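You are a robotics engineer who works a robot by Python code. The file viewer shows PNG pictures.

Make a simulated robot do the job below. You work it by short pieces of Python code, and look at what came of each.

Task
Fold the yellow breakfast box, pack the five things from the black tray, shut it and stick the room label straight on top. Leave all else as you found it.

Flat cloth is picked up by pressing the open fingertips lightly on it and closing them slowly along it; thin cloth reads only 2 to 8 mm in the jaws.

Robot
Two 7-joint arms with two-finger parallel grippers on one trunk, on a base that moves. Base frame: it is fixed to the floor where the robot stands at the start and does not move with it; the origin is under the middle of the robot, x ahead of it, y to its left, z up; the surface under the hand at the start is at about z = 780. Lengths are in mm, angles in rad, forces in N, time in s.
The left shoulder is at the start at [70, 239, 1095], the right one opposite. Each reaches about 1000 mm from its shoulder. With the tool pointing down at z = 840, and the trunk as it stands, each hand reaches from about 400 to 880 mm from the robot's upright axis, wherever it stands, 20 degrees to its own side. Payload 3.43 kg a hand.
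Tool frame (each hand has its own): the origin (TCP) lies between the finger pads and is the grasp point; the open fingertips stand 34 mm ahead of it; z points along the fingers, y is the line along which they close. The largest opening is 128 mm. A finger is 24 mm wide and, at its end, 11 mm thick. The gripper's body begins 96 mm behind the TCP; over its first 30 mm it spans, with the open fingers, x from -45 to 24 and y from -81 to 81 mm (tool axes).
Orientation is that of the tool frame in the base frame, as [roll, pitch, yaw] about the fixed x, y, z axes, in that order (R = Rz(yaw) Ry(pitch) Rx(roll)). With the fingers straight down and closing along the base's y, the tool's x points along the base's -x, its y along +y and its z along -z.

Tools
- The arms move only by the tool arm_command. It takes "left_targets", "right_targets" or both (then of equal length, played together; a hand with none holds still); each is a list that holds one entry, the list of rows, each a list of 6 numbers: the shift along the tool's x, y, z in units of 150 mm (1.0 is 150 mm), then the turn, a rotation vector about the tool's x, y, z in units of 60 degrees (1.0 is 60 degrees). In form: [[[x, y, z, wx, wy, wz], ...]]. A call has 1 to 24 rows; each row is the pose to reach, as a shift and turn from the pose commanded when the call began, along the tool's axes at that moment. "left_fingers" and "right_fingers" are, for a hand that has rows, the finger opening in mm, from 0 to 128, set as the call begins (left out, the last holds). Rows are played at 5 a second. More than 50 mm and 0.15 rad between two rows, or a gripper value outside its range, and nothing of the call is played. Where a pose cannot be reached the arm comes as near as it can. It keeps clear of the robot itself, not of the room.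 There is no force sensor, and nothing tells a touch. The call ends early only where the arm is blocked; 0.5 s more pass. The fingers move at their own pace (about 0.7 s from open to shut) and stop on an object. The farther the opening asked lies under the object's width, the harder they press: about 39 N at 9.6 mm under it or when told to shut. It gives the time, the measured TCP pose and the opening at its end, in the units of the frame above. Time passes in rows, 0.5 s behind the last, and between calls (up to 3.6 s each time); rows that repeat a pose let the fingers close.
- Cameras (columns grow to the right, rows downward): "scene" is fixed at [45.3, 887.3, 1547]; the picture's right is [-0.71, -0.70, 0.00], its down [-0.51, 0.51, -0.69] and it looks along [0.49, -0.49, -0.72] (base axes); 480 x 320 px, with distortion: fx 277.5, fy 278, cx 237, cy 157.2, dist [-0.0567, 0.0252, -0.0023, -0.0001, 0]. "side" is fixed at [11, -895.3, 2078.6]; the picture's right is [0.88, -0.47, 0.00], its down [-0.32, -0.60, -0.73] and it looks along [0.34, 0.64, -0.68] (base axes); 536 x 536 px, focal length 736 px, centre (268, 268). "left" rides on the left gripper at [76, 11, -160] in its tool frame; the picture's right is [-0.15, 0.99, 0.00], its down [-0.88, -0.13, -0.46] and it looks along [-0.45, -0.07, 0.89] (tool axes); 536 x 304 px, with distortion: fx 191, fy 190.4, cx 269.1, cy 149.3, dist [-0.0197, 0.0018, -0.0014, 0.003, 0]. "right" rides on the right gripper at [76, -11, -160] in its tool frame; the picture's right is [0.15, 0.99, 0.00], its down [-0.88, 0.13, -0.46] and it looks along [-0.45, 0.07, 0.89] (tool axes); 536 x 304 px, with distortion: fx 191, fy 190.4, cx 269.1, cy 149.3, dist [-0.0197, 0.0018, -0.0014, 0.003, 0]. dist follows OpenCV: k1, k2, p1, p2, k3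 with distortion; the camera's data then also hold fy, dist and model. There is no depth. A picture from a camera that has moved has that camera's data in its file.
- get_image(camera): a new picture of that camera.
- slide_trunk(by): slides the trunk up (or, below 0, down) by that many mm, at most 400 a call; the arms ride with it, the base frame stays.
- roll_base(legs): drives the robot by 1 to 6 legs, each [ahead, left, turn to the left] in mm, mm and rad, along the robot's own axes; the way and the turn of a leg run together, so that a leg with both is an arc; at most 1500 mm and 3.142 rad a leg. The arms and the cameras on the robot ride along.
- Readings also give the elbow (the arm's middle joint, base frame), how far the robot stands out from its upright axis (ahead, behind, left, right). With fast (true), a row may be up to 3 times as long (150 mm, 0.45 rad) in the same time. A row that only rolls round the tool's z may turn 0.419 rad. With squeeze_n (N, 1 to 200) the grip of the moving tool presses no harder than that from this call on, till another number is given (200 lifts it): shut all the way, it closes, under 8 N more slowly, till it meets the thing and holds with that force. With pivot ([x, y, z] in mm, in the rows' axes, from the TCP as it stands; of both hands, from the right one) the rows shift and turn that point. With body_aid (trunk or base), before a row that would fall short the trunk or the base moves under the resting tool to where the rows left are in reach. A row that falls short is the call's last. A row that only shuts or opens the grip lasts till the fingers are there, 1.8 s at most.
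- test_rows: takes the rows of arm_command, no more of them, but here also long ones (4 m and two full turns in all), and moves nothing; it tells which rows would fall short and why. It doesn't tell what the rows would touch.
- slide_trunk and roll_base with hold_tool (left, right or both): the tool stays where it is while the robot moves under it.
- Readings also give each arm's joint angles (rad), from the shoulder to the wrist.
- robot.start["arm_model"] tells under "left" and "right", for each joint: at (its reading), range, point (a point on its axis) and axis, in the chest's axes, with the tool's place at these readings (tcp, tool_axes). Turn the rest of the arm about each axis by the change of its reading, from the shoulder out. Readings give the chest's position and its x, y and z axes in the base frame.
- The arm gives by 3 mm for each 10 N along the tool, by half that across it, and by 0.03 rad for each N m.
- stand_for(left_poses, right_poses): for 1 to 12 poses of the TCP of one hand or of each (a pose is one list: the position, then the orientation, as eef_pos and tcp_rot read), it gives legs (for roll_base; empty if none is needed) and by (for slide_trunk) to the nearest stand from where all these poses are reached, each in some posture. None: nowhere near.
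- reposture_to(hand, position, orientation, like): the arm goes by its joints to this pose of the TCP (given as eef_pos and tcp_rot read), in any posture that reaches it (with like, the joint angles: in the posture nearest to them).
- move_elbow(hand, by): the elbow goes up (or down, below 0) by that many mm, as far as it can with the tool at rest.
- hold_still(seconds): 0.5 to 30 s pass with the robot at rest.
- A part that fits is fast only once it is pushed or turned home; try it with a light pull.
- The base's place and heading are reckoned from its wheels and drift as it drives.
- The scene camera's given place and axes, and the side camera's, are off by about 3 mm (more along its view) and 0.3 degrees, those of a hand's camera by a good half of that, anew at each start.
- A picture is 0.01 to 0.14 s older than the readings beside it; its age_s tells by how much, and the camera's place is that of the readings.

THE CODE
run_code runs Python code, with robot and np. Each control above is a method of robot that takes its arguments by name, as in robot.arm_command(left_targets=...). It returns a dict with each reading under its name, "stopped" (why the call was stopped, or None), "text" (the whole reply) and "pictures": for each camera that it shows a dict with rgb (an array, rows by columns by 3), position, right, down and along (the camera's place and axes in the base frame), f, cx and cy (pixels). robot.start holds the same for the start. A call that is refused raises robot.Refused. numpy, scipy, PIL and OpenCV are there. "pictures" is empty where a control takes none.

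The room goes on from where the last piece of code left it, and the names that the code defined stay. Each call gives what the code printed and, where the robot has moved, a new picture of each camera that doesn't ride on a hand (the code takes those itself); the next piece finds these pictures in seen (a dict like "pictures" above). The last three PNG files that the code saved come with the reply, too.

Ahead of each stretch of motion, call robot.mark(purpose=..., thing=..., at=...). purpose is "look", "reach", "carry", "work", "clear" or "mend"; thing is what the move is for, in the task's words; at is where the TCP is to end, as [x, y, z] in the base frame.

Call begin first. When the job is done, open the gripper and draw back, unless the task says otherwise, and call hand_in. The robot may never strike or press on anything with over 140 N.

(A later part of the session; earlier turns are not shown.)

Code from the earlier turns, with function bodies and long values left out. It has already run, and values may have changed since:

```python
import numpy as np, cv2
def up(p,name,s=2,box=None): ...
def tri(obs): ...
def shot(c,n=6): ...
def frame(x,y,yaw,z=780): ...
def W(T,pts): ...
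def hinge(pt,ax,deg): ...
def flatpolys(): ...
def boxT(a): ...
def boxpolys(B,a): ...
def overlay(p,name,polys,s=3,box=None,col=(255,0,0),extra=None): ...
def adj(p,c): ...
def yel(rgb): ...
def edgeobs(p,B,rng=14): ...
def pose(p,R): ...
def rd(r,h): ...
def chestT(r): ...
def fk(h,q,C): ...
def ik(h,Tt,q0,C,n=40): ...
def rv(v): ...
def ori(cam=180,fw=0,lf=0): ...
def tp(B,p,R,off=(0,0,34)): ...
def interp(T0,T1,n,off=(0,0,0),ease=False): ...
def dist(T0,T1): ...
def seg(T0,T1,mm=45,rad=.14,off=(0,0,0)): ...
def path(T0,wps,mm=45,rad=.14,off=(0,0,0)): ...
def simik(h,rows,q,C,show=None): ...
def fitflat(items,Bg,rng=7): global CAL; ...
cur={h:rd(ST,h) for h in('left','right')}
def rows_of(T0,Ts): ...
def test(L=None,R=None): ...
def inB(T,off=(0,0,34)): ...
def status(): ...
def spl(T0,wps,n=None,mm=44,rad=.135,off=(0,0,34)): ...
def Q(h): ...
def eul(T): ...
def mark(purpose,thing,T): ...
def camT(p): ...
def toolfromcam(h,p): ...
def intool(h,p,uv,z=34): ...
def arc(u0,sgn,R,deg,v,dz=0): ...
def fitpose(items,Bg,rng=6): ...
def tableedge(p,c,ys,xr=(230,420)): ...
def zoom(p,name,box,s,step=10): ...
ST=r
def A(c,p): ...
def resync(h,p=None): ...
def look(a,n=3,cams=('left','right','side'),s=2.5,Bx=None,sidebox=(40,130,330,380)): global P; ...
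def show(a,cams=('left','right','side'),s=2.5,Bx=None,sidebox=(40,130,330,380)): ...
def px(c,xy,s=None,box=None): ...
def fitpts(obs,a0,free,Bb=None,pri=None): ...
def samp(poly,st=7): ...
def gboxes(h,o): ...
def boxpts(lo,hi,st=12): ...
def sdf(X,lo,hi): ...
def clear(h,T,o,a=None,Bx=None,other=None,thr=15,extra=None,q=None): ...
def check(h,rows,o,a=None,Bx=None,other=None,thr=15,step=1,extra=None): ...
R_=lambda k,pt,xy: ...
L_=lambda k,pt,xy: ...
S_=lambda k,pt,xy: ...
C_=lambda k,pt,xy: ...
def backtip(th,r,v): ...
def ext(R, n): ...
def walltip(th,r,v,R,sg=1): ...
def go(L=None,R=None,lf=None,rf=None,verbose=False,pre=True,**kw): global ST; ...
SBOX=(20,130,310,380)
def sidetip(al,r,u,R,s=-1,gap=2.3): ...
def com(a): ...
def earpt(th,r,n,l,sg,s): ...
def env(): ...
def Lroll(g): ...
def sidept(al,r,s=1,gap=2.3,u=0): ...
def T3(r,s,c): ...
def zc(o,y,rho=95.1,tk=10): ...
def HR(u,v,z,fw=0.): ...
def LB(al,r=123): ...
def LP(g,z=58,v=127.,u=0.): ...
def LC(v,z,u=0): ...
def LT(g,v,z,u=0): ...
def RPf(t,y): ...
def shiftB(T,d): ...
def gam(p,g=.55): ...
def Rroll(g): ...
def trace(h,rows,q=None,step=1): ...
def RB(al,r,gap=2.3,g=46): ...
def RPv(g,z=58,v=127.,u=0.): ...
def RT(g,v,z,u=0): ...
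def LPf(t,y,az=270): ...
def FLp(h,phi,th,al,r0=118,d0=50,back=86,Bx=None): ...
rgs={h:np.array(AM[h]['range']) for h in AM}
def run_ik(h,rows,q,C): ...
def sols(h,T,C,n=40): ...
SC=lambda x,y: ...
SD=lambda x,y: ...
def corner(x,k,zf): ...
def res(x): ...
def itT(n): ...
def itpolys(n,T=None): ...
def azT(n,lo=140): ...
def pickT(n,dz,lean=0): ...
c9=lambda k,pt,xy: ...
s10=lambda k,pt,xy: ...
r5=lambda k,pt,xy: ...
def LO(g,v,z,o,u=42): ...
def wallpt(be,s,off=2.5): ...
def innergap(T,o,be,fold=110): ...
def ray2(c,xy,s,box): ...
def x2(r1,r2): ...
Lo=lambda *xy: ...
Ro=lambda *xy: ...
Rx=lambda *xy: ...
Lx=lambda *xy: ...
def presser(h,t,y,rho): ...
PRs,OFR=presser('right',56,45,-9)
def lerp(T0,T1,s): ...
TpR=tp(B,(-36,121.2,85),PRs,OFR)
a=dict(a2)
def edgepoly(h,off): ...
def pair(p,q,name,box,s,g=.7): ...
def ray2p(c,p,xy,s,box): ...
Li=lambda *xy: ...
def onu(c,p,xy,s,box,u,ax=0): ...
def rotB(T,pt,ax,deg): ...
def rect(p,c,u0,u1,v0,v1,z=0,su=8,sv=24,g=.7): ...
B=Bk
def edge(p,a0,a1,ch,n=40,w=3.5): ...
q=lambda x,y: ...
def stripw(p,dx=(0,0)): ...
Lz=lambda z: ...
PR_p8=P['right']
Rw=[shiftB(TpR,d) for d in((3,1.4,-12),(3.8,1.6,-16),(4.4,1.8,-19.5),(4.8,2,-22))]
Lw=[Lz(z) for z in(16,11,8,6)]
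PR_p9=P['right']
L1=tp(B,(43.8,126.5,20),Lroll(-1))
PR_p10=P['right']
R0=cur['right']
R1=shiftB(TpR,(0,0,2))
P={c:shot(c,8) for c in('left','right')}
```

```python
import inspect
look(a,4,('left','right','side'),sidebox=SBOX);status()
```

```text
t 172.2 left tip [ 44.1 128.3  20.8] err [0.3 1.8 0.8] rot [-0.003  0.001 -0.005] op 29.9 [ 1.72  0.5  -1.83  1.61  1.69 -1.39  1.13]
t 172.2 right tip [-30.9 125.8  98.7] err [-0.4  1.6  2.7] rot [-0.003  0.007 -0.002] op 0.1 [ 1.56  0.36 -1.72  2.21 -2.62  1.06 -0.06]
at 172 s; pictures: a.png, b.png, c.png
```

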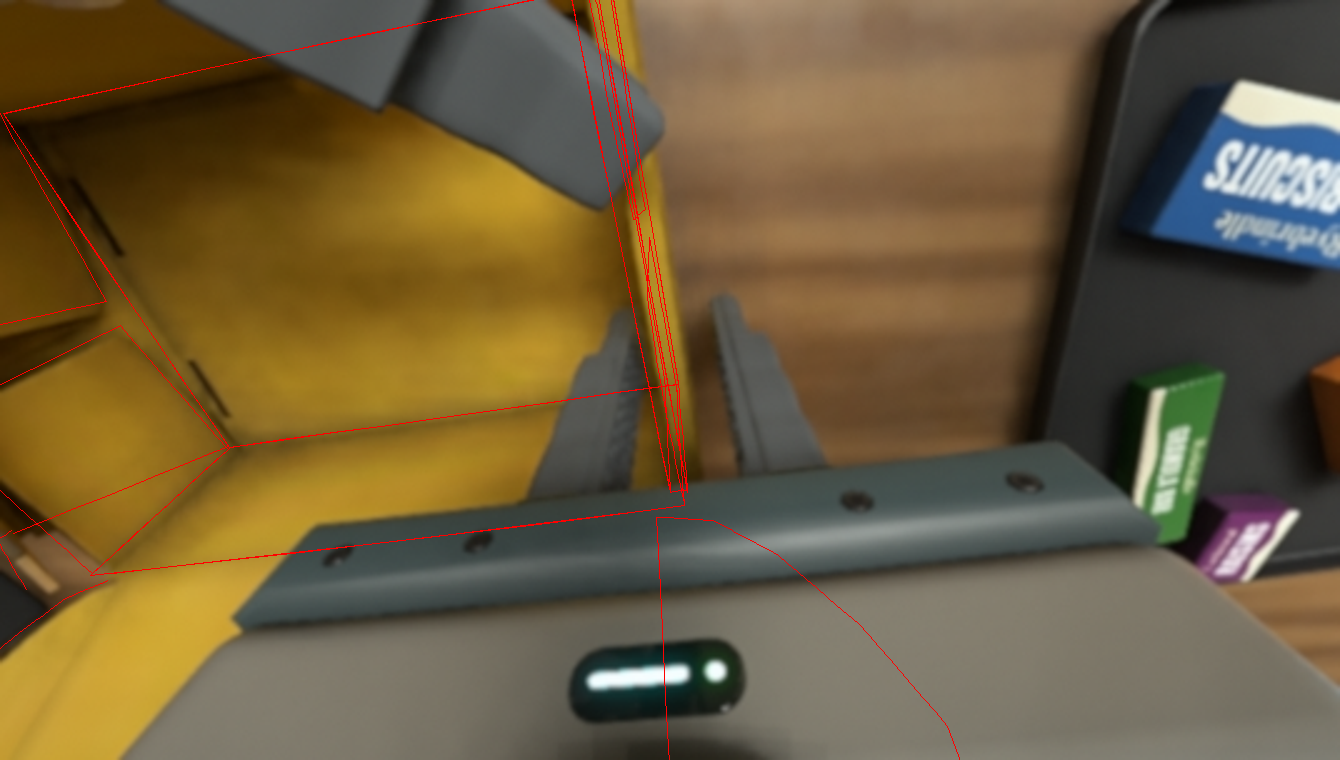

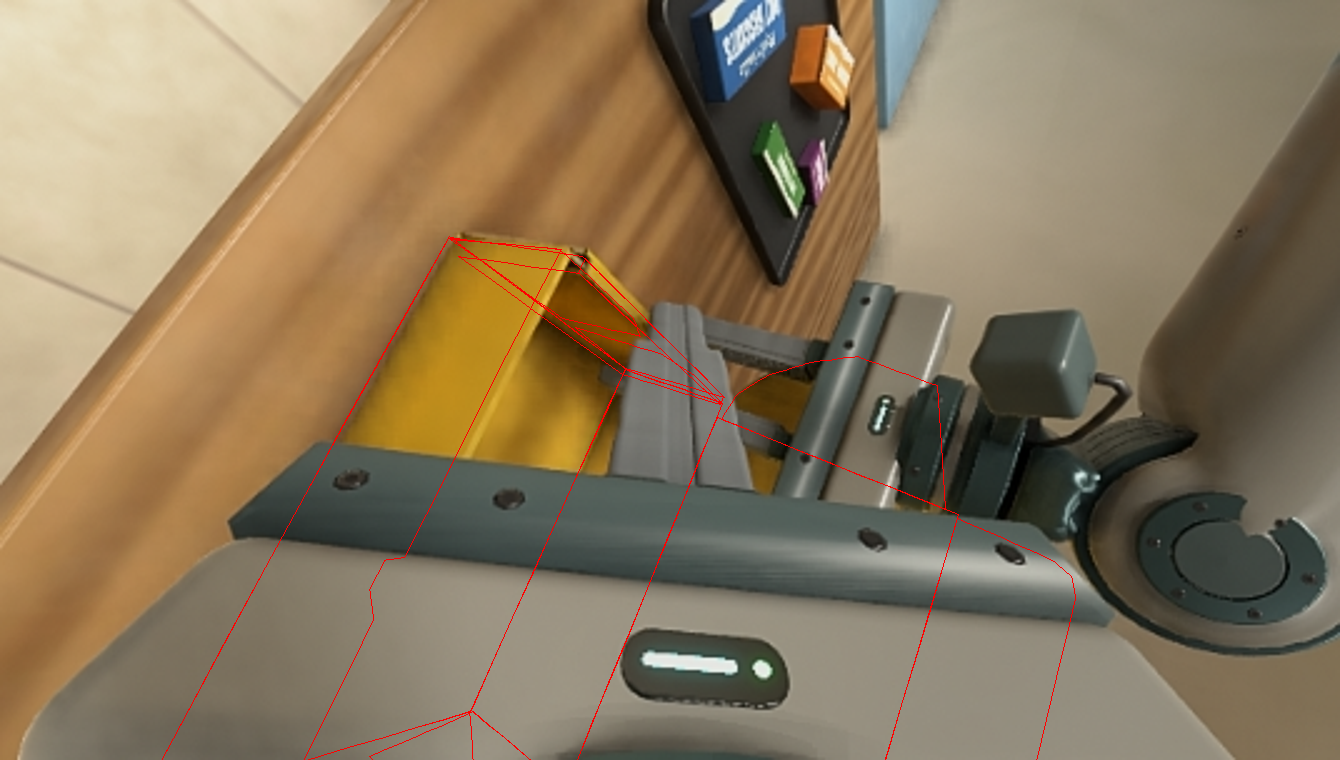

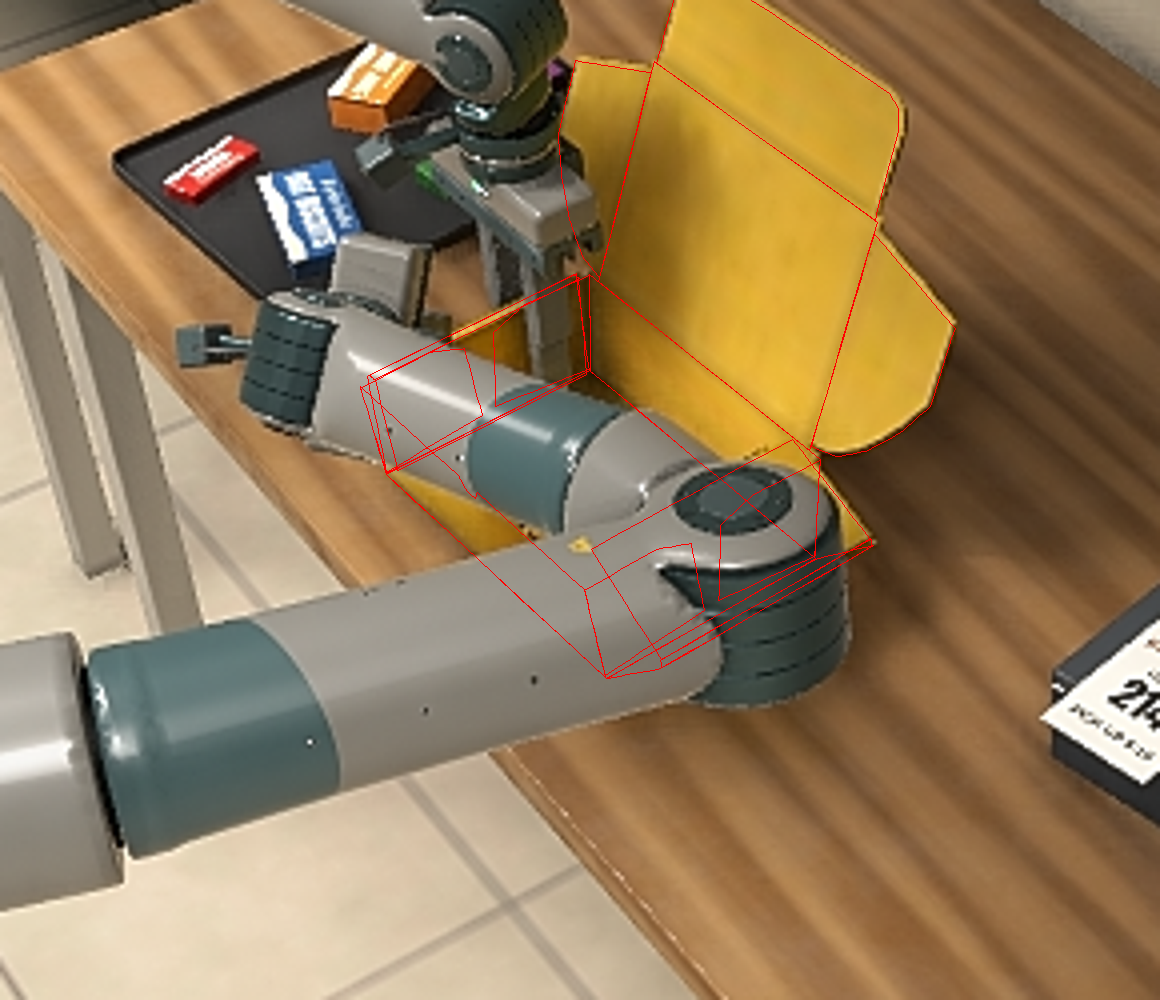

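```python
print(ST['text'])
pl=A('left',P['left'])
for xy in [(72,178),(122,254),(191,361),(228,416),(238,447)]:
    print(xy,onu('left',P['left'],xy,2.5,(0,0),-1,2))
sl=[W(B,[[s*26,-118.7,0],[s*60,-118.7,0],[s*60,-122.6,0],[s*26,-122.6,0]]) for s in(1,-1)]
overlay(A('left',gam(P['left'],.6)),'a.png',sl+[boxpolys(B,a)['base']],7,(0,20,160,260))
up(gam(P['right'],.7),'b.png',8,(160,80,300,180))
p=shot('scene',4);overlay(A('scene',p),'c.png',boxpolys(B,a),4,(100,60,380,310))
```

```text
time_s: 172.2
left_eef_pos: [459.6, 605.1, 837.1]
left_tcp_rot: [3.127, -0.001, -2.925]
left_opening: 29.9
left_joint angles: [1.724, 0.496, -1.834, 1.613, 1.688, -1.389, 1.129]
left_elbow: [225.8, 841.3, 1138.0]
right_eef_pos: [371.8, 562.9, 900.2]
right_tcp_rot: [2.177, -0.132, 2.487]
right_opening: 0.1
right_joint angles: [1.562, 0.358, -1.717, 2.211, -2.616, 1.061, -0.065]
right_elbow: [385.3, 84.3, 1075.1]
right joints allow a turn about the tool's z of: [4.014, -3.491]
trunk travel left (down, up): [-567.0, 373.0]
robot x, y, heading: [-157.4, 357.6, 0.172]
stands out: [699.0, 299.0, 496.0, 429.0]
chest position: [-149.3, 356.1, 1085.6]
chest axes: [[0.9849, 0.1729, -0.0044], [-0.1729, 0.9849, -0.0004], [0.0043, 0.0012, 1.0]]
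(72, 178) [ -55.9 -114.9   -1. ]
(122, 254) [ -23.3 -114.6   -1. ]
(191, 361) [  30.9 -115.3   -1. ]
(228, 416) [  63.7 -115.1   -1. ]
(238, 447) [  83.1 -121.2   -1. ]
at 172 s; pictures: a.png, b.png, c.png
```

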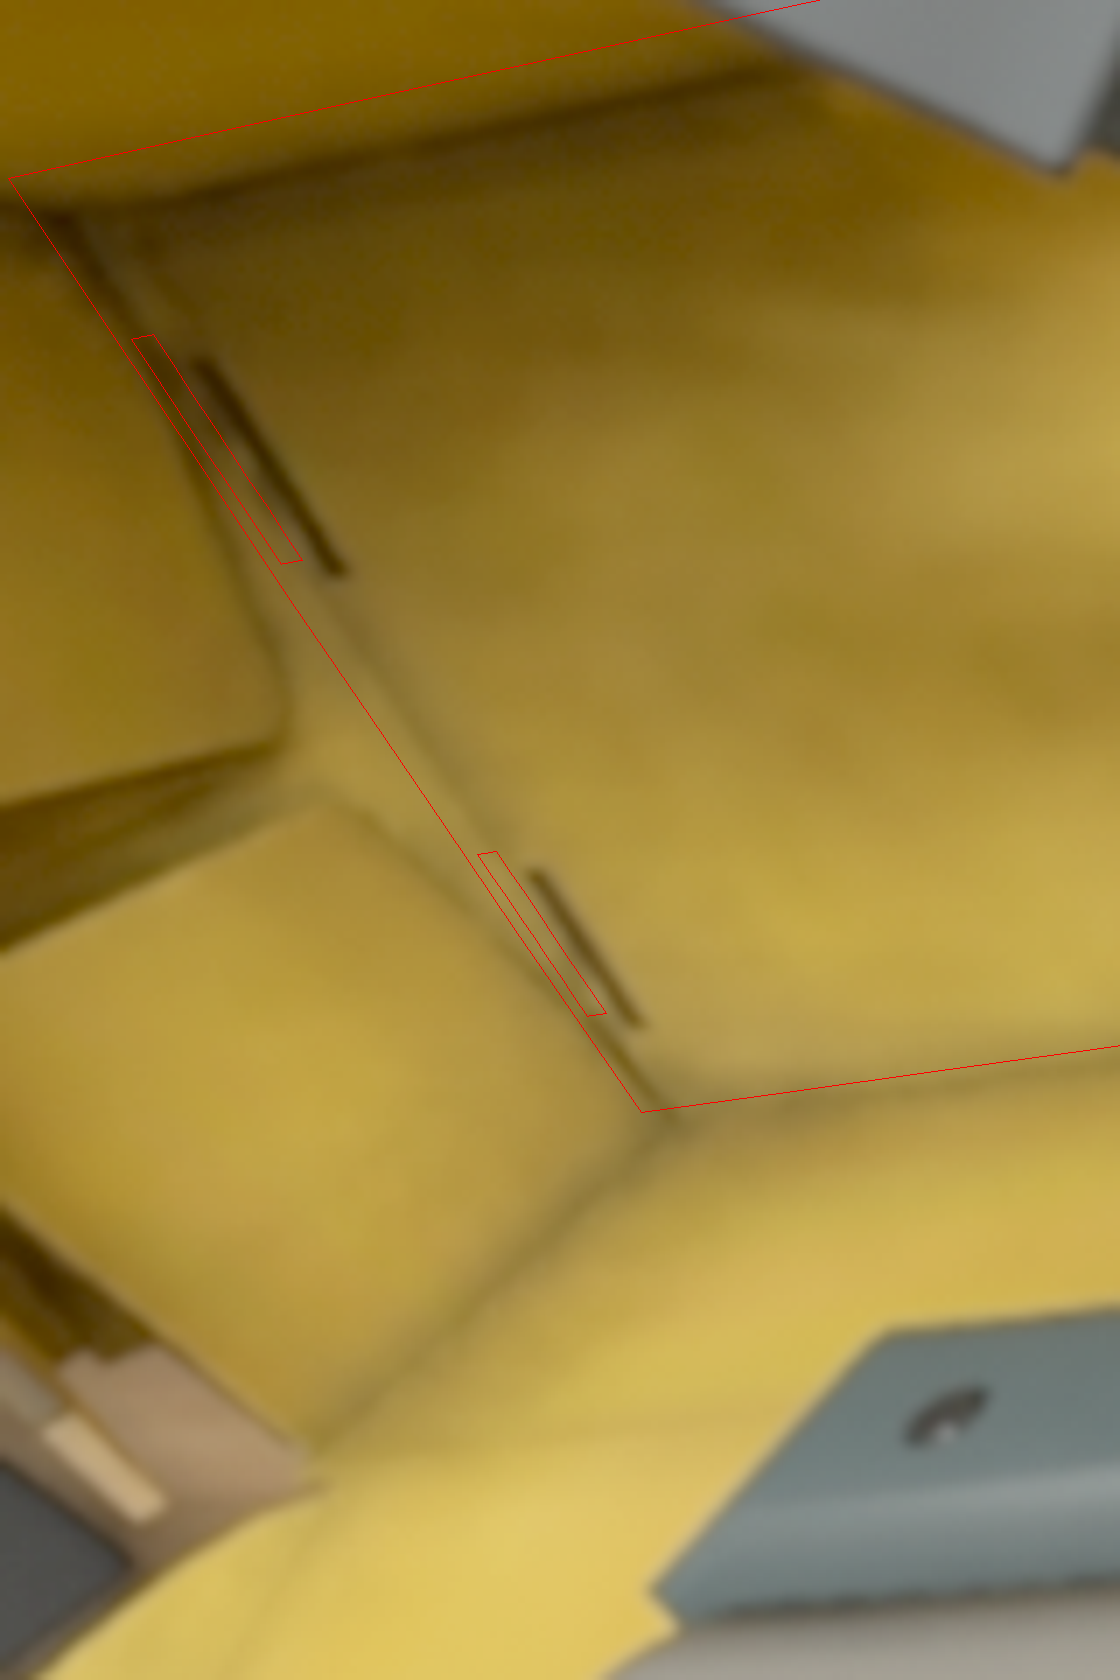

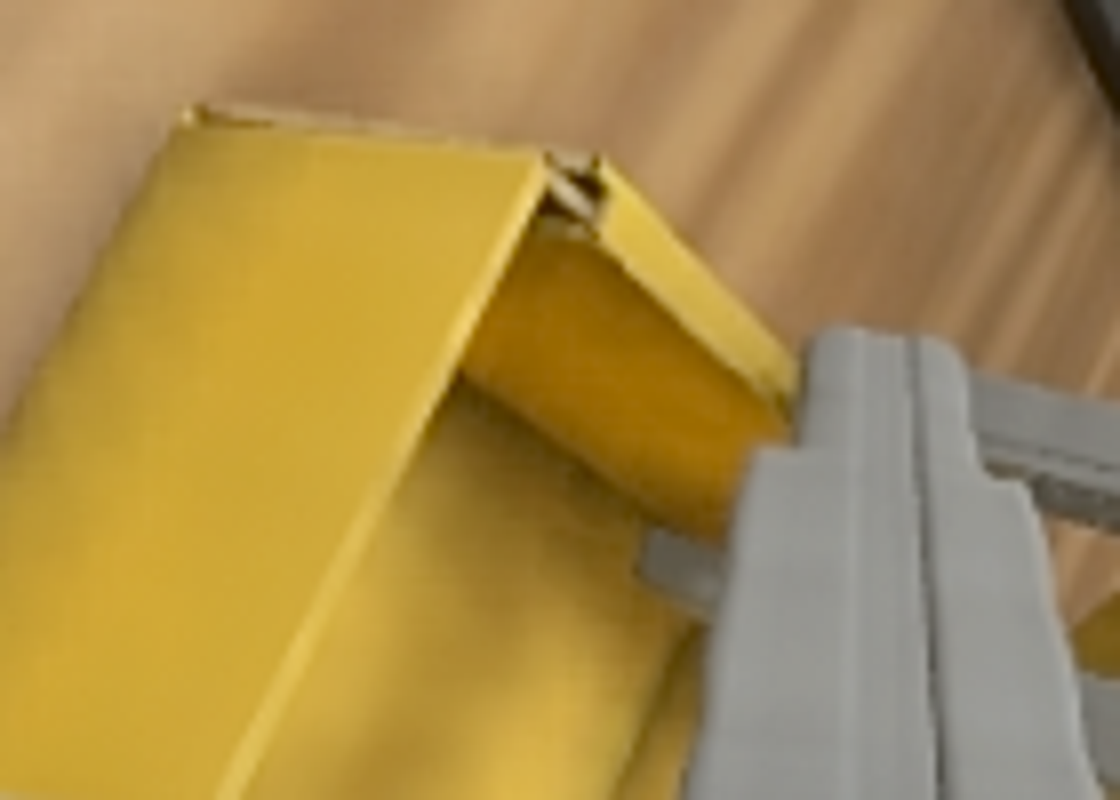

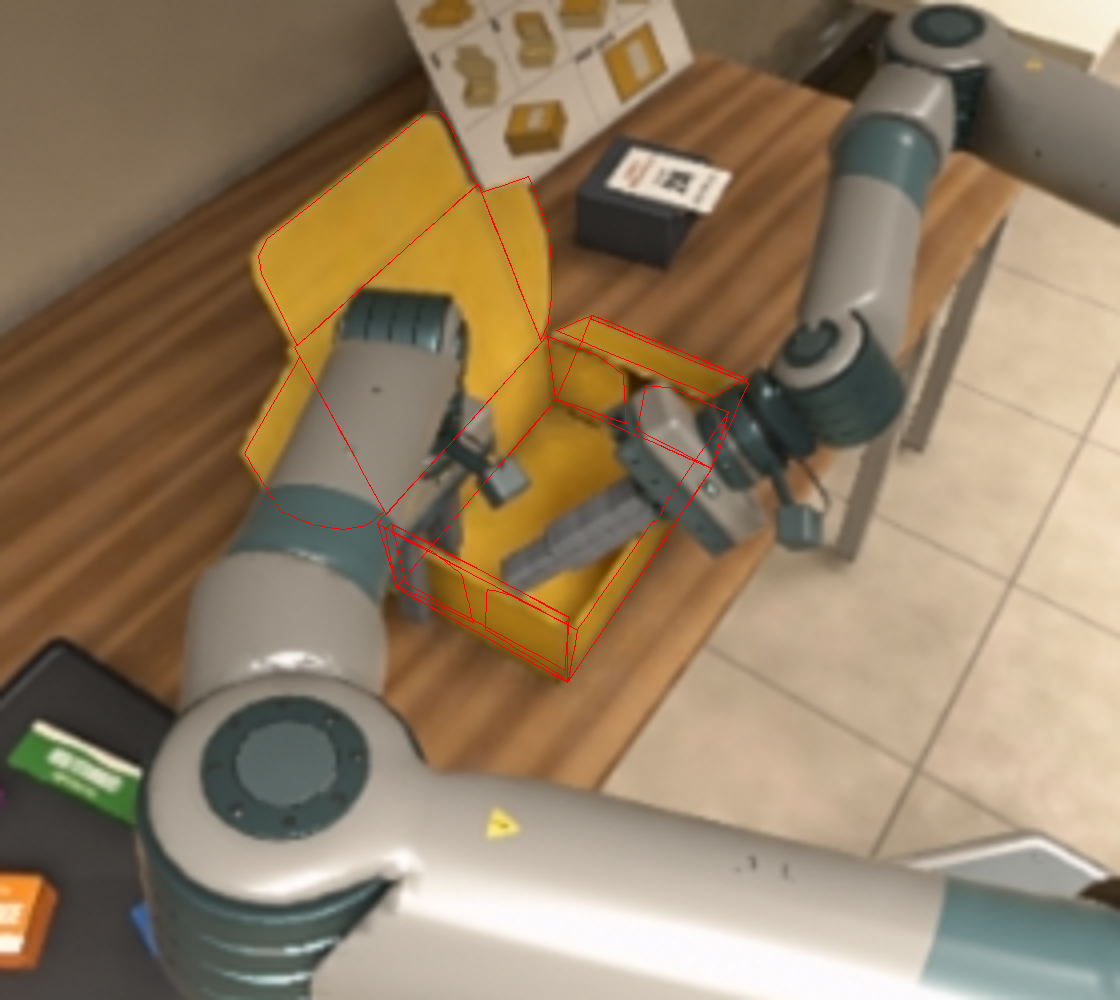

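```python
B=B@frame(3.5,3.5,0,0)
My=np.diag([1,-1,1,1.])
def mir(T): return B@My@np.linalg.inv(B)@T@My
o=47
WP=[(42,54,72,6),(48,51,72,2.5),(58,44,72,2.5),(68,36,72,2.5),(78,27,72,2.5),(86,19,71,2.5),(89,13,66,2.5),(89.5,8,54,2.5),(89.5,3,42,2.5),(89.5,-1,34,2.5)]
Ls=[LO(g,*wallpt(be,s,off),o,40) for be,g,s,off in WP]
for w,T in zip(WP,Ls): print(w,inB(T).round(1),innergap(T,o,w[0]))
Rs=[mir(T) for T in Ls]
T0=Rs[0];pre=T0@pose([0,0,-45],np.eye(3))
mid=tp(B,(-25,-20,150),(np.linalg.inv(B)@lerp(cur['right'],pre,.5))[:3,:3])
mid2=tp(B,(25,-175,140),(np.linalg.inv(B)@lerp(cur['right'],pre,.9))[:3,:3])
rows=spl(cur['right'],[shiftB(cur['right'],(-8,-15,18)),mid,mid2,pre])
print(len(rows));trace('right',rows+Rs)
check('right',rows+Rs[:1],o,a,other=(cur['left'],30),thr=25)
```

```text
(42, 54, 72, 6) [ 40.  168.7  62.7] [array([250.9,  -3.3]), array([260.8,  -8.1])]
(48, 51, 72, 2.5) [ 40.  160.2  70.1] [array([253.1,  -6.7]), array([262.7, -12. ])]
(58, 44, 72, 2.5) [ 40.  148.4  76.1] [array([251.8,  -8.8]), array([261.2, -14.6])]
(68, 36, 72, 2.5) [ 40.  135.3  79.6] [array([250.9, -10.2]), array([260.1, -16.3])]
(78, 27, 72, 2.5) [ 40.  121.5  80.6] [array([250.5, -10.9]), array([259.5, -17.2])]
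(86, 19, 71, 2.5) [ 40.  110.2  78.3] [array([250.8,  -9.9]), array([259.8, -16.2])]
(89, 13, 66, 2.5) [ 40.  105.8  71.2] [array([253.9,  -3.2]), array([263.2,  -9. ])]
(89.5, 8, 54, 2.5) [ 40.  104.7  57.2] [array([259.8,  11.3]), array([269.6,   6.2])]
(89.5, 3, 42, 2.5) [ 40.  104.4  43.2] [array([265.7,  26.3]), array([275.8,  22.1])]
(89.5, -1, 34, 2.5) [ 40.  104.3  33.6] [array([269.5,  36.9]), array([280. ,  33.4])]
10
0 [-42.  95. 120.] [ 1.61  0.44 -1.72  2.26 -2.56  0.98 -0.13] e0 [-161. -404.  313.]
1 [-39.  62. 135.] [ 1.69  0.57 -1.77  2.25 -2.44  0.76 -0.31] e0 [-188. -452.  340.]
2 [-33.  26. 145.] [ 1.81  0.67 -1.89  2.2  -2.26  0.51 -0.56] e0 [-218. -488.  375.]
3 [-27. -11. 150.] [ 2.05  0.68 -2.21  2.13 -1.91  0.16 -0.94] e0 [-246. -493.  445.]
4 [-18. -49. 150.] [ 2.25  0.58 -2.56  2.04 -2.35 -0.22 -0.53] e0 [-261. -463.  513.]
5 [ -8. -86. 149.] [ 2.25  0.63 -2.57  1.94 -2.7  -0.38 -0.28] e19 [-269. -481.  504.]
6 [   5. -123.  146.] [ 2.24  0.65 -2.57  1.82 -2.81 -0.56 -0.26] e46 [-272. -489.  498.]
7 [  19. -160.  143.] [ 2.2   0.66 -2.57  1.68 -2.86 -0.75 -0.28] e59 [-268. -492.  487.]
8 [  32. -190.  125.] [ 2.13  0.65 -2.57  1.52 -2.86 -0.91 -0.34] e70 [-254. -490.  467.]
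9 [  40. -205.   89.] [ 2.04  0.63 -2.57  1.42 -2.86 -0.99 -0.42] e69 [-236. -485.  438.]
10 [  40. -169.   63.] [ 1.99  0.59 -2.57  1.45 -2.86 -0.9  -0.45] e45 [-218. -469.  426.]
11 [  40. -160.   70.] [ 2.04  0.55 -2.57  1.48 -2.86 -0.87 -0.41] e65 [-218. -456.  446.]
12 [  40. -148.   76.] [ 2.12  0.47 -2.57  1.53 -2.86 -0.81 -0.33] e113 [-217. -425.  484.]
13 [  40. -135.   80.] [ 2.21  0.36 -2.57  1.58 -2.86 -0.77 -0.24] e162 [-218. -382.  524.]
14 [  40. -121.   81.] [ 2.29  0.23 -2.57  1.61 -2.86 -0.75 -0.15] e209 [-223. -324.  560.]
15 [  40. -110.   78.] [ 2.35  0.09 -2.57  1.63 -2.86 -0.75 -0.07] e245 [-230. -268.  583.]
16 [  40. -106.   71.] [ 2.37 -0.   -2.57  1.64 -2.86 -0.76 -0.01] e271 [-236. -226.  592.]
17 [  40. -105.   57.] [ 2.38 -0.08 -2.57  1.65 -2.86 -0.75  0.02] e295 [-239. -192.  593.]
18 [  40. -104.   43.] [ 2.39 -0.16 -2.57  1.65 -2.86 -0.76  0.06] e317 [-242. -159.  591.]
19 [  40. -104.   34.] [ 2.39 -0.22 -2.57  1.65 -2.86 -0.77  0.1 ] e333 [-245. -134.  587.]
0 [-42.  95. 120.] f+/o_body:31 F+/o_cam:32 f+/o_cam:39 f+/o_F-:44
1 [-39.  62. 135.] f+/o_body:29 F+/o_body:43
2 [-33.  26. 145.] f+/o_body:26
3 [-27. -11. 150.] f+/o_body:44
4 [-18. -49. 150.] 
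5 [ -8. -86. 149.] f-/iR:22
6 [   5. -123.  146.] 
7 [  19. -160.  143.] 
8 [  32. -190.  125.] 
9 [  40. -205.   89.] 
10 [  40. -169.   63.] f+/iR:2 f-/oR:5 f-/bR:7 f-/iR:13 body/stand:19 F-/bR:23 F-/iR:24 F-/oR:24
at 172 s; pictures: none, as the robot has not moved
```

```python
C=chestT(ST);Bi=np.linalg.inv(B)
print(rgs['right'].T)
for T in (Rs[0],Rs[4],Rs[-1]):
    S=sols('right',T,C,40);S.sort(key=lambda s:(s[0][5]>0,W(Bi,s[1][3])[2]))
    print(inB(T).round())
    for q_,pt in S[::2]: print('  ',q_.round(2),W(Bi,pt[3]).round())
```

```text
[[-1.152 -0.401 -2.566  0.035 -2.862 -2.007 -3.002]
 [ 2.967  2.566  2.566  2.513  2.862  2.007  3.002]]
[  40. -169.   63.]
   [ 0.82  0.42 -0.24  1.45  1.53 -1.8   0.57] [-254. -413.   56.]
   [ 1.51  0.83 -1.7   1.45  2.49 -1.01  0.21] [-256. -539.  281.]
   [ 0.82  0.42 -0.24  1.45 -1.61  1.81 -2.57] [-254. -413.   56.]
   [ 0.82  0.43 -0.24  1.45 -1.61  1.8  -2.57] [-254. -414.   56.]
   [ 0.82  0.44 -0.26  1.45 -1.6   1.79 -2.57] [-255. -417.   58.]
   [ 1.04  0.73 -0.87  1.45 -1.18  1.36 -2.65] [-267. -511.  152.]
   [ 1.46  0.84 -1.61  1.45 -0.72  1.04 -2.89] [-259. -540.  266.]
   [ 1.92  0.66 -2.46  1.45  0.05  0.88  2.84] [-228. -493.  398.]
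   [ 1.87 -0.25  2.34  1.45  1.59  1.79  2.05] [-141. -167.  404.]
   [-1.15  2.56  0.5   1.45  0.27  0.9   2.68] [-217. -467.  426.]
[  40. -121.   81.]
   [ 1.11  0.45 -0.71  1.56  1.42 -1.81  0.87] [-197. -414.  150.]
   [ 1.12  0.45 -0.72  1.56  1.43 -1.8   0.87] [-197. -415.  151.]
   [ 1.12  0.46 -0.72  1.56  1.43 -1.8   0.87] [-197. -416.  152.]
   [ 1.14  0.47 -0.76  1.56  1.45 -1.77  0.87] [-198. -422.  159.]
   [ 1.34  0.6  -1.15  1.56  1.68 -1.5   0.87] [-201. -464.  232.]
   [ 1.73  0.64 -1.77  1.56  2.03 -1.12  0.76] [-205. -475.  353.]
   [ 1.12  0.45 -0.72  1.56 -1.72  1.81 -2.27] [-197. -415.  151.]
   [ 1.13  0.46 -0.74  1.56 -1.7   1.79 -2.27] [-197. -418.  155.]
   [ 1.34  0.6  -1.15  1.56 -1.46  1.5  -2.27] [-201. -464.  232.]
   [ 1.52  0.64 -1.44  1.56 -1.31  1.32 -2.3 ] [-203. -477.  288.]
[  40. -104.   34.]
   [ 1.38  0.35 -1.25  1.5   1.36 -1.82  1.04] [-153. -368.  233.]
   [ 1.38  0.35 -1.26  1.5   1.36 -1.81  1.04] [-153. -368.  234.]
   [ 1.38  0.36 -1.26  1.5   1.36 -1.81  1.04] [-153. -369.  234.]
   [ 2.02  0.21 -2.34  1.5   2.13 -1.03  0.91] [-165. -314.  466.]
   [ 1.38  0.36 -1.26  1.5  -1.78  1.81 -2.1 ] [-153. -369.  234.]
at 172 s; pictures: none, as the robot has not moved
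```

```python
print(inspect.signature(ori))
Rc=(Bi@cur['right'])[:3,:3];print(Rc.round(2))
for fw,lf,az in [(15,-32,195),(10,-25,190),(20,-25,195)]:
    mid=tp(B,(-28,-15,140),ori(az,fw,lf))
    mid2=tp(B,(20,-160,140),ori(183,3,-40))
    rows=spl(cur['right'],[shiftB(cur['right'],(-10,-18,14)),mid,mid2,pre])
    qs,w,mm,pt=run_ik('right',rows+Rs,Q('right'),C);print(fw,lf,az,len(rows),w,mm,np.abs(qs[:,5]).min(),qs[len(rows)].round(2),qs[-1].round(2))
trace('right',rows+Rs)
check('right',rows+Rs[:1],o,a,other=(cur['left'],30),thr=25)
test(R=rows+Rs[:1]);
```

```text
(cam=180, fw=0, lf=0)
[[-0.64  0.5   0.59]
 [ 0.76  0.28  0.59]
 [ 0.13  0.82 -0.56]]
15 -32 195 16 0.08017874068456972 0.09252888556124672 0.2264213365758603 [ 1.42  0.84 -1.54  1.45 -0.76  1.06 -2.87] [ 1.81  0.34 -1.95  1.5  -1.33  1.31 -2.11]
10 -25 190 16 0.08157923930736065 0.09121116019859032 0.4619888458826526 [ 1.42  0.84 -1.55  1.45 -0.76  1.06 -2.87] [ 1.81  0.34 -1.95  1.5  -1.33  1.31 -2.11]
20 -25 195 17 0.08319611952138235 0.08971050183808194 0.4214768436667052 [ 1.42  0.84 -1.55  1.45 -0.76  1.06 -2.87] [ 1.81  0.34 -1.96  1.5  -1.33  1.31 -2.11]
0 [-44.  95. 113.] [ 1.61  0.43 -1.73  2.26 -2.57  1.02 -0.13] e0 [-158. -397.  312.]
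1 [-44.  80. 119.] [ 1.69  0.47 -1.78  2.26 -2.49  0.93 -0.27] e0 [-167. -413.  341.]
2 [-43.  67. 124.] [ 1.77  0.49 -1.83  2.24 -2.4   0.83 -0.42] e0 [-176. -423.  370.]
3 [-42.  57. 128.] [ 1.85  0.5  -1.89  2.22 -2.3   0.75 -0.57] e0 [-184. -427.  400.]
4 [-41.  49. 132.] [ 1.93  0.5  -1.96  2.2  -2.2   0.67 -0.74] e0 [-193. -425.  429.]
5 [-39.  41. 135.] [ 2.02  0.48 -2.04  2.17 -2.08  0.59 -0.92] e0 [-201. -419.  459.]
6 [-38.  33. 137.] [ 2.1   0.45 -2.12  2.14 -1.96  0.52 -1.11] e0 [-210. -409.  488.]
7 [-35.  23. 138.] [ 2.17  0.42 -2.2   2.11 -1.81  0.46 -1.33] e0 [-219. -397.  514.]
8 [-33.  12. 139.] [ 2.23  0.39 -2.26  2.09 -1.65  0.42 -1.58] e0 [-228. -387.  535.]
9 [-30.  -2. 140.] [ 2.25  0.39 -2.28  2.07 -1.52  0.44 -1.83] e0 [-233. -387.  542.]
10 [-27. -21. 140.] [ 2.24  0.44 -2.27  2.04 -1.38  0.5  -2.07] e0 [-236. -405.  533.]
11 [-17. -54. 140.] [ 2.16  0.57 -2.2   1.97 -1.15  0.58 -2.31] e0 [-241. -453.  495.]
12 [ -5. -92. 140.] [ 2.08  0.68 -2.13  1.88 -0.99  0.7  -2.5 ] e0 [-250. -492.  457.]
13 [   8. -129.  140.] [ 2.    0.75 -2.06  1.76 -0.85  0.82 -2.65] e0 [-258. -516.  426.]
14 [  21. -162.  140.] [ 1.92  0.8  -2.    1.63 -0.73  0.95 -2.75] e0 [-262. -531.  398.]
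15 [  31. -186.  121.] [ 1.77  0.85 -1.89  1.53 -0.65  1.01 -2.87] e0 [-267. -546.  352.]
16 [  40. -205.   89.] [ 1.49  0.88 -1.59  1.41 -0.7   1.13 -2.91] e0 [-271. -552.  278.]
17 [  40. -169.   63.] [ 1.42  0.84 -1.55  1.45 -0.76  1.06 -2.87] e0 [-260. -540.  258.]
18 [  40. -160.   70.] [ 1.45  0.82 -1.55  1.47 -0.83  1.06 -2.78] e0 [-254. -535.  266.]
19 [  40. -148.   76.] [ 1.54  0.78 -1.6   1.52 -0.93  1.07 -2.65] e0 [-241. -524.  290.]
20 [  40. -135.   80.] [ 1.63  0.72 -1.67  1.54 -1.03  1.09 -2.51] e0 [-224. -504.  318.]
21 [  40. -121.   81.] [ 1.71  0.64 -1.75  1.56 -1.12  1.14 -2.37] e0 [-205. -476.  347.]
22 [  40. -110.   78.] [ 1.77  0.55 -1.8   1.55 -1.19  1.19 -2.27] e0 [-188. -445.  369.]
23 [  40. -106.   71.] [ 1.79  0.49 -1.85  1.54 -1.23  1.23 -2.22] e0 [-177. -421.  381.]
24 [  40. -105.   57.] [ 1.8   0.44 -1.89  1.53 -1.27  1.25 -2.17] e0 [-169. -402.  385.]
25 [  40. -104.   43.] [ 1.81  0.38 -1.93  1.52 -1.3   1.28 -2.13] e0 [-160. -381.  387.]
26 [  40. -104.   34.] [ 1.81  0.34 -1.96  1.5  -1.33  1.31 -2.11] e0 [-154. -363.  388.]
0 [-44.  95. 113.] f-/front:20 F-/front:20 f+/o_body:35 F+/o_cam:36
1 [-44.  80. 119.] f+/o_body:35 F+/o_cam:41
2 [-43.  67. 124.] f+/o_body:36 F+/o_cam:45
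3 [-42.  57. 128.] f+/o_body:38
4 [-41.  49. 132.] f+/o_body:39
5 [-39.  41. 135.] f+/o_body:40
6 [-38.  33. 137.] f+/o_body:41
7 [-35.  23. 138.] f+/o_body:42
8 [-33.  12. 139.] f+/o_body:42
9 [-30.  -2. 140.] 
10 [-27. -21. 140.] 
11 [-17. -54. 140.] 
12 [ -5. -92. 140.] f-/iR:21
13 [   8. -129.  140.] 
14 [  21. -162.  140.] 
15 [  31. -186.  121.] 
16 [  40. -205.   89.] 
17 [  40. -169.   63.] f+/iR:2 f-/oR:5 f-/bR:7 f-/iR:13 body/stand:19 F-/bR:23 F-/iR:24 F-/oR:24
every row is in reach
at 172 s; pictures: scene, side
```

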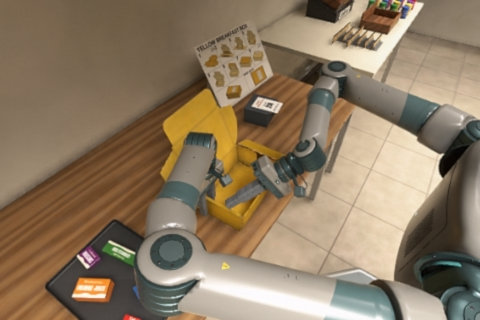

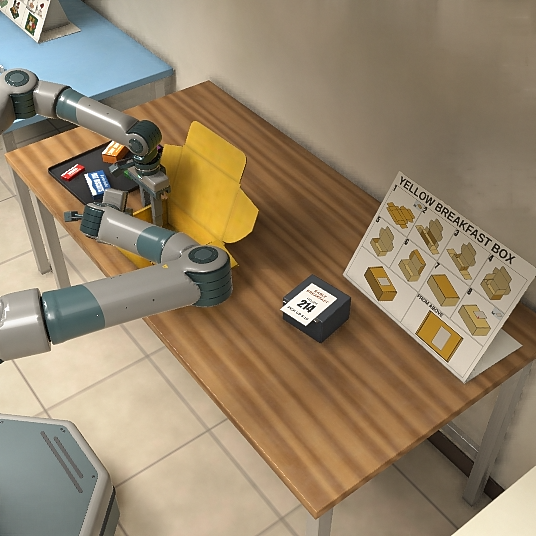

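```python
mid=tp(B,(-28,-15,140),ori(192,12,-25));mid2=tp(B,(20,-160,142),ori(183,3,-42))
rows=spl(cur['right'],[shiftB(cur['right'],(-10,-18,14)),mid,mid2,pre],rad=.14)
qs,w,mm,pt=run_ik('right',rows+Rs,Q('right'),C);print(len(rows),w,mm,np.abs(qs[:,5]).min())
TLb=shiftB(cur['left'],(0,-10.5,0))
Lr=[cur['left']]*(len(rows)-4)+[lerp(cur['left'],TLb,s) for s in(.25,.5,.75,1)]
mark('mend','right side wall of the box',pre)
go(Lr,rows)
look(a,3,sidebox=SBOX)
```

```text
15 0.08598106028594552 0.08717564968755909 0.4501974472266726
t 176.6 left tip [ 39.6 112.1  19.4] err [-0.7 -0.4 -0.6] rot [-0.001  0.001 -0.005] op 29.9 [ 1.72  0.47 -1.83  1.6   1.69 -1.39  1.14]
t 176.6 right tip [  38.9 -203.3   89.8] err [-1.1  1.8  0.6] rot [-0.002 -0.     0.001] op 0.1 [ 1.58  0.88 -1.73  1.44 -0.61  1.08 -2.96]
at 177 s; pictures: scene, side, a.png, b.png, c.png
```

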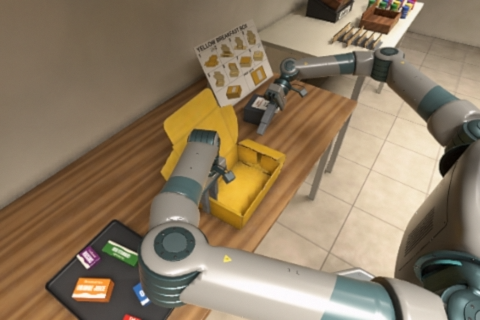

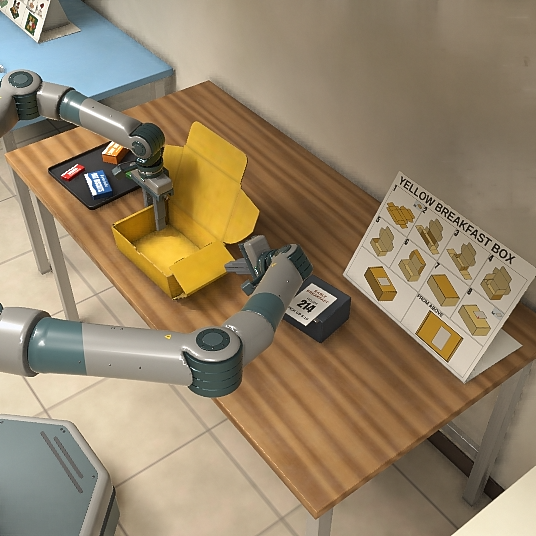

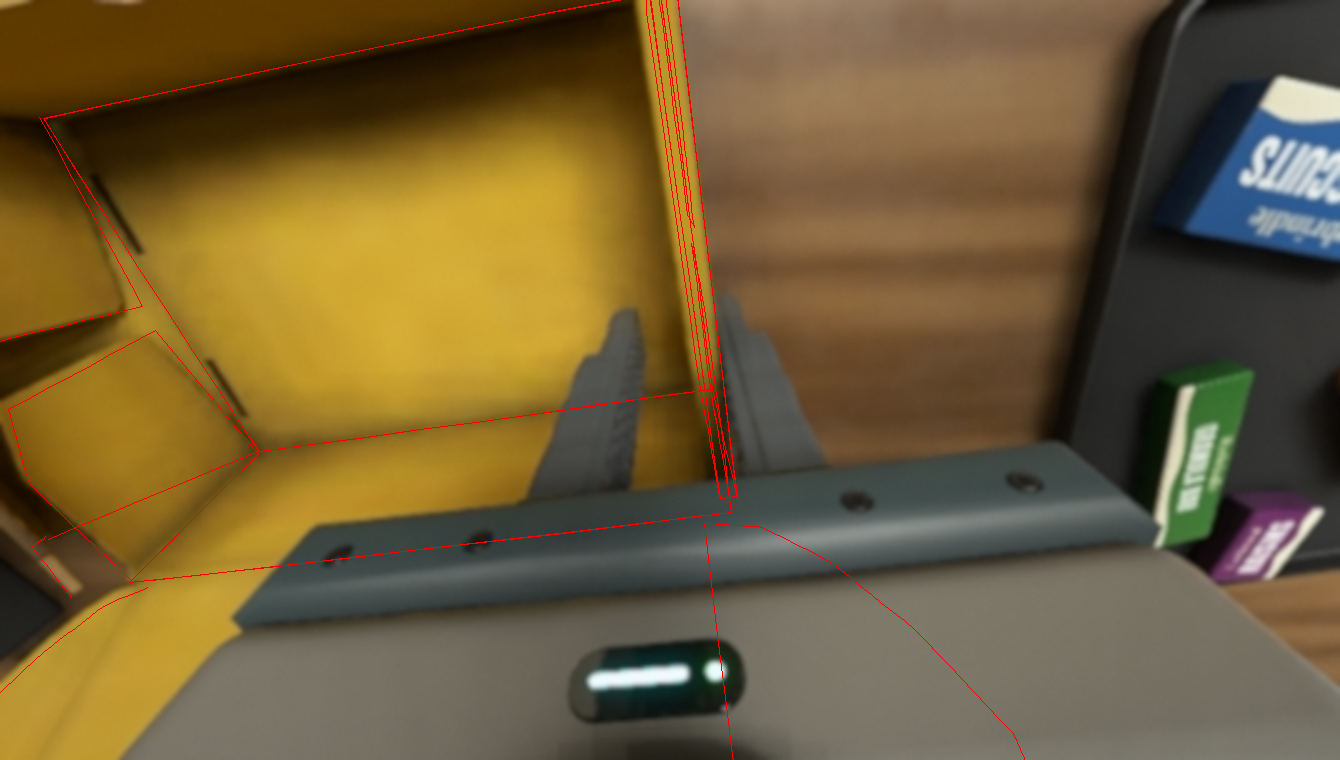

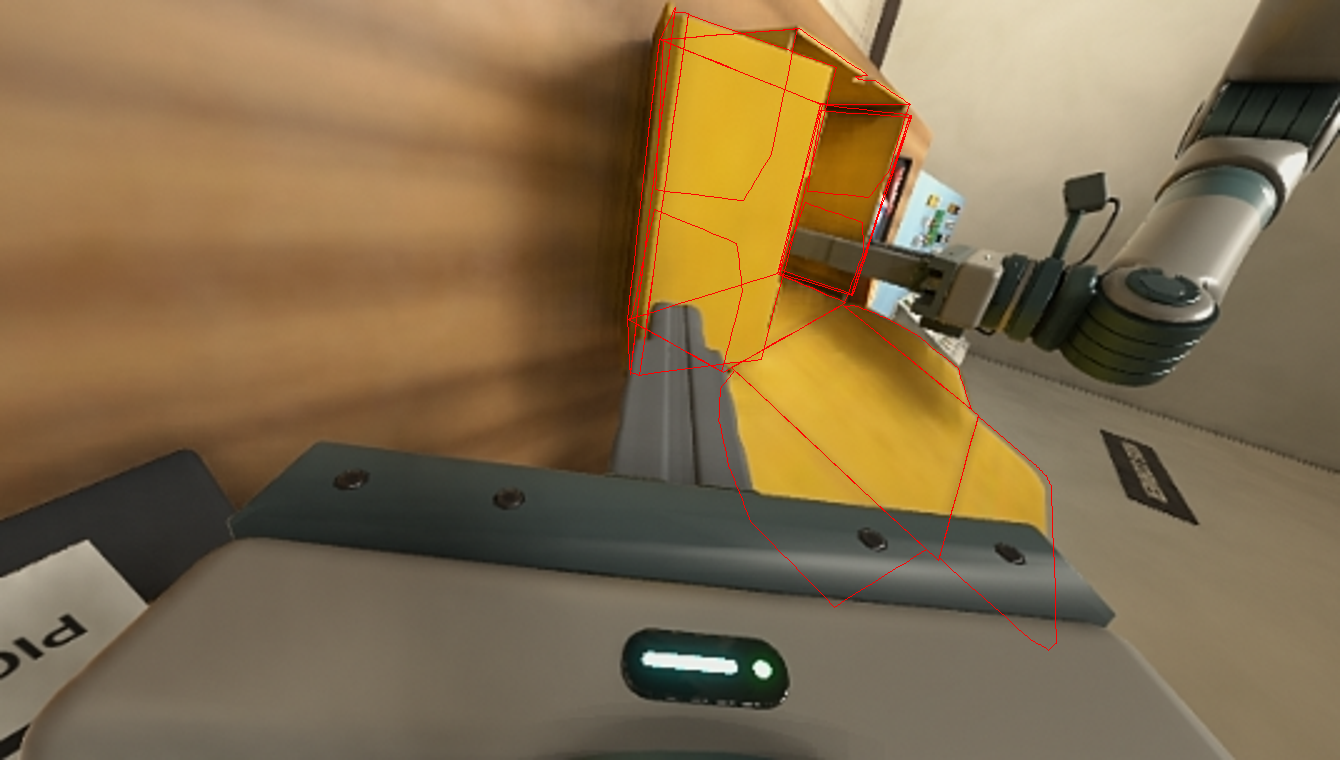

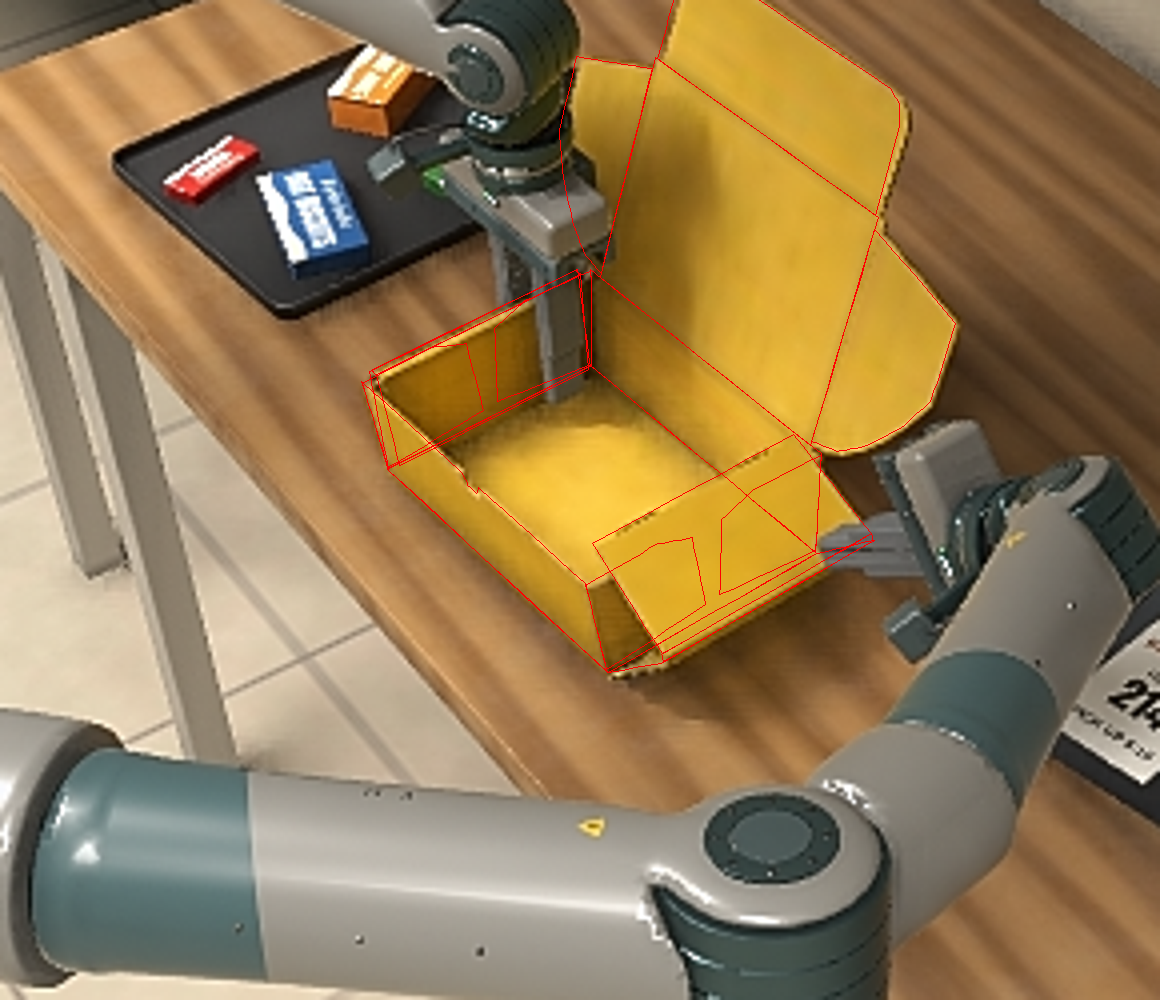

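```python
app=[pre@pose([0,0,d],np.eye(3)) for d in(8,24,42)]
roll=spl(app[-1],Rs,n=17)
for T in roll[::3]: print(inB(T).round(1))
mark('mend','right side wall of the box',roll[-1])
go(None,app+roll,rf=47)
a.update(oR=89,iR=135)
look(a,3,sidebox=SBOX)
```

```text
[  40.  -160.8   69.7]
[  40.  -144.1   77.5]
[  40.  -128.5   80.3]
[  40.  -113.7   79.5]
[  40.  -105.5   69.3]
[  40.  -104.4   41.3]
t 181.4 left tip [ 37.7 113.8  20.6] err [-2.6  1.3  0.6] rot [-0.003  0.    -0.004] op 30.0 [ 1.72  0.48 -1.83  1.61  1.68 -1.38  1.15]
t 181.4 right tip [  41.4 -102.1   36.1] err [1.4 2.2 2.5] rot [-0.003  0.006 -0.001] op 47.1 [ 1.85  0.32 -2.02  1.5  -1.28  1.26 -2.12]
at 181 s; pictures: scene, side, a.png, b.png, c.png
```

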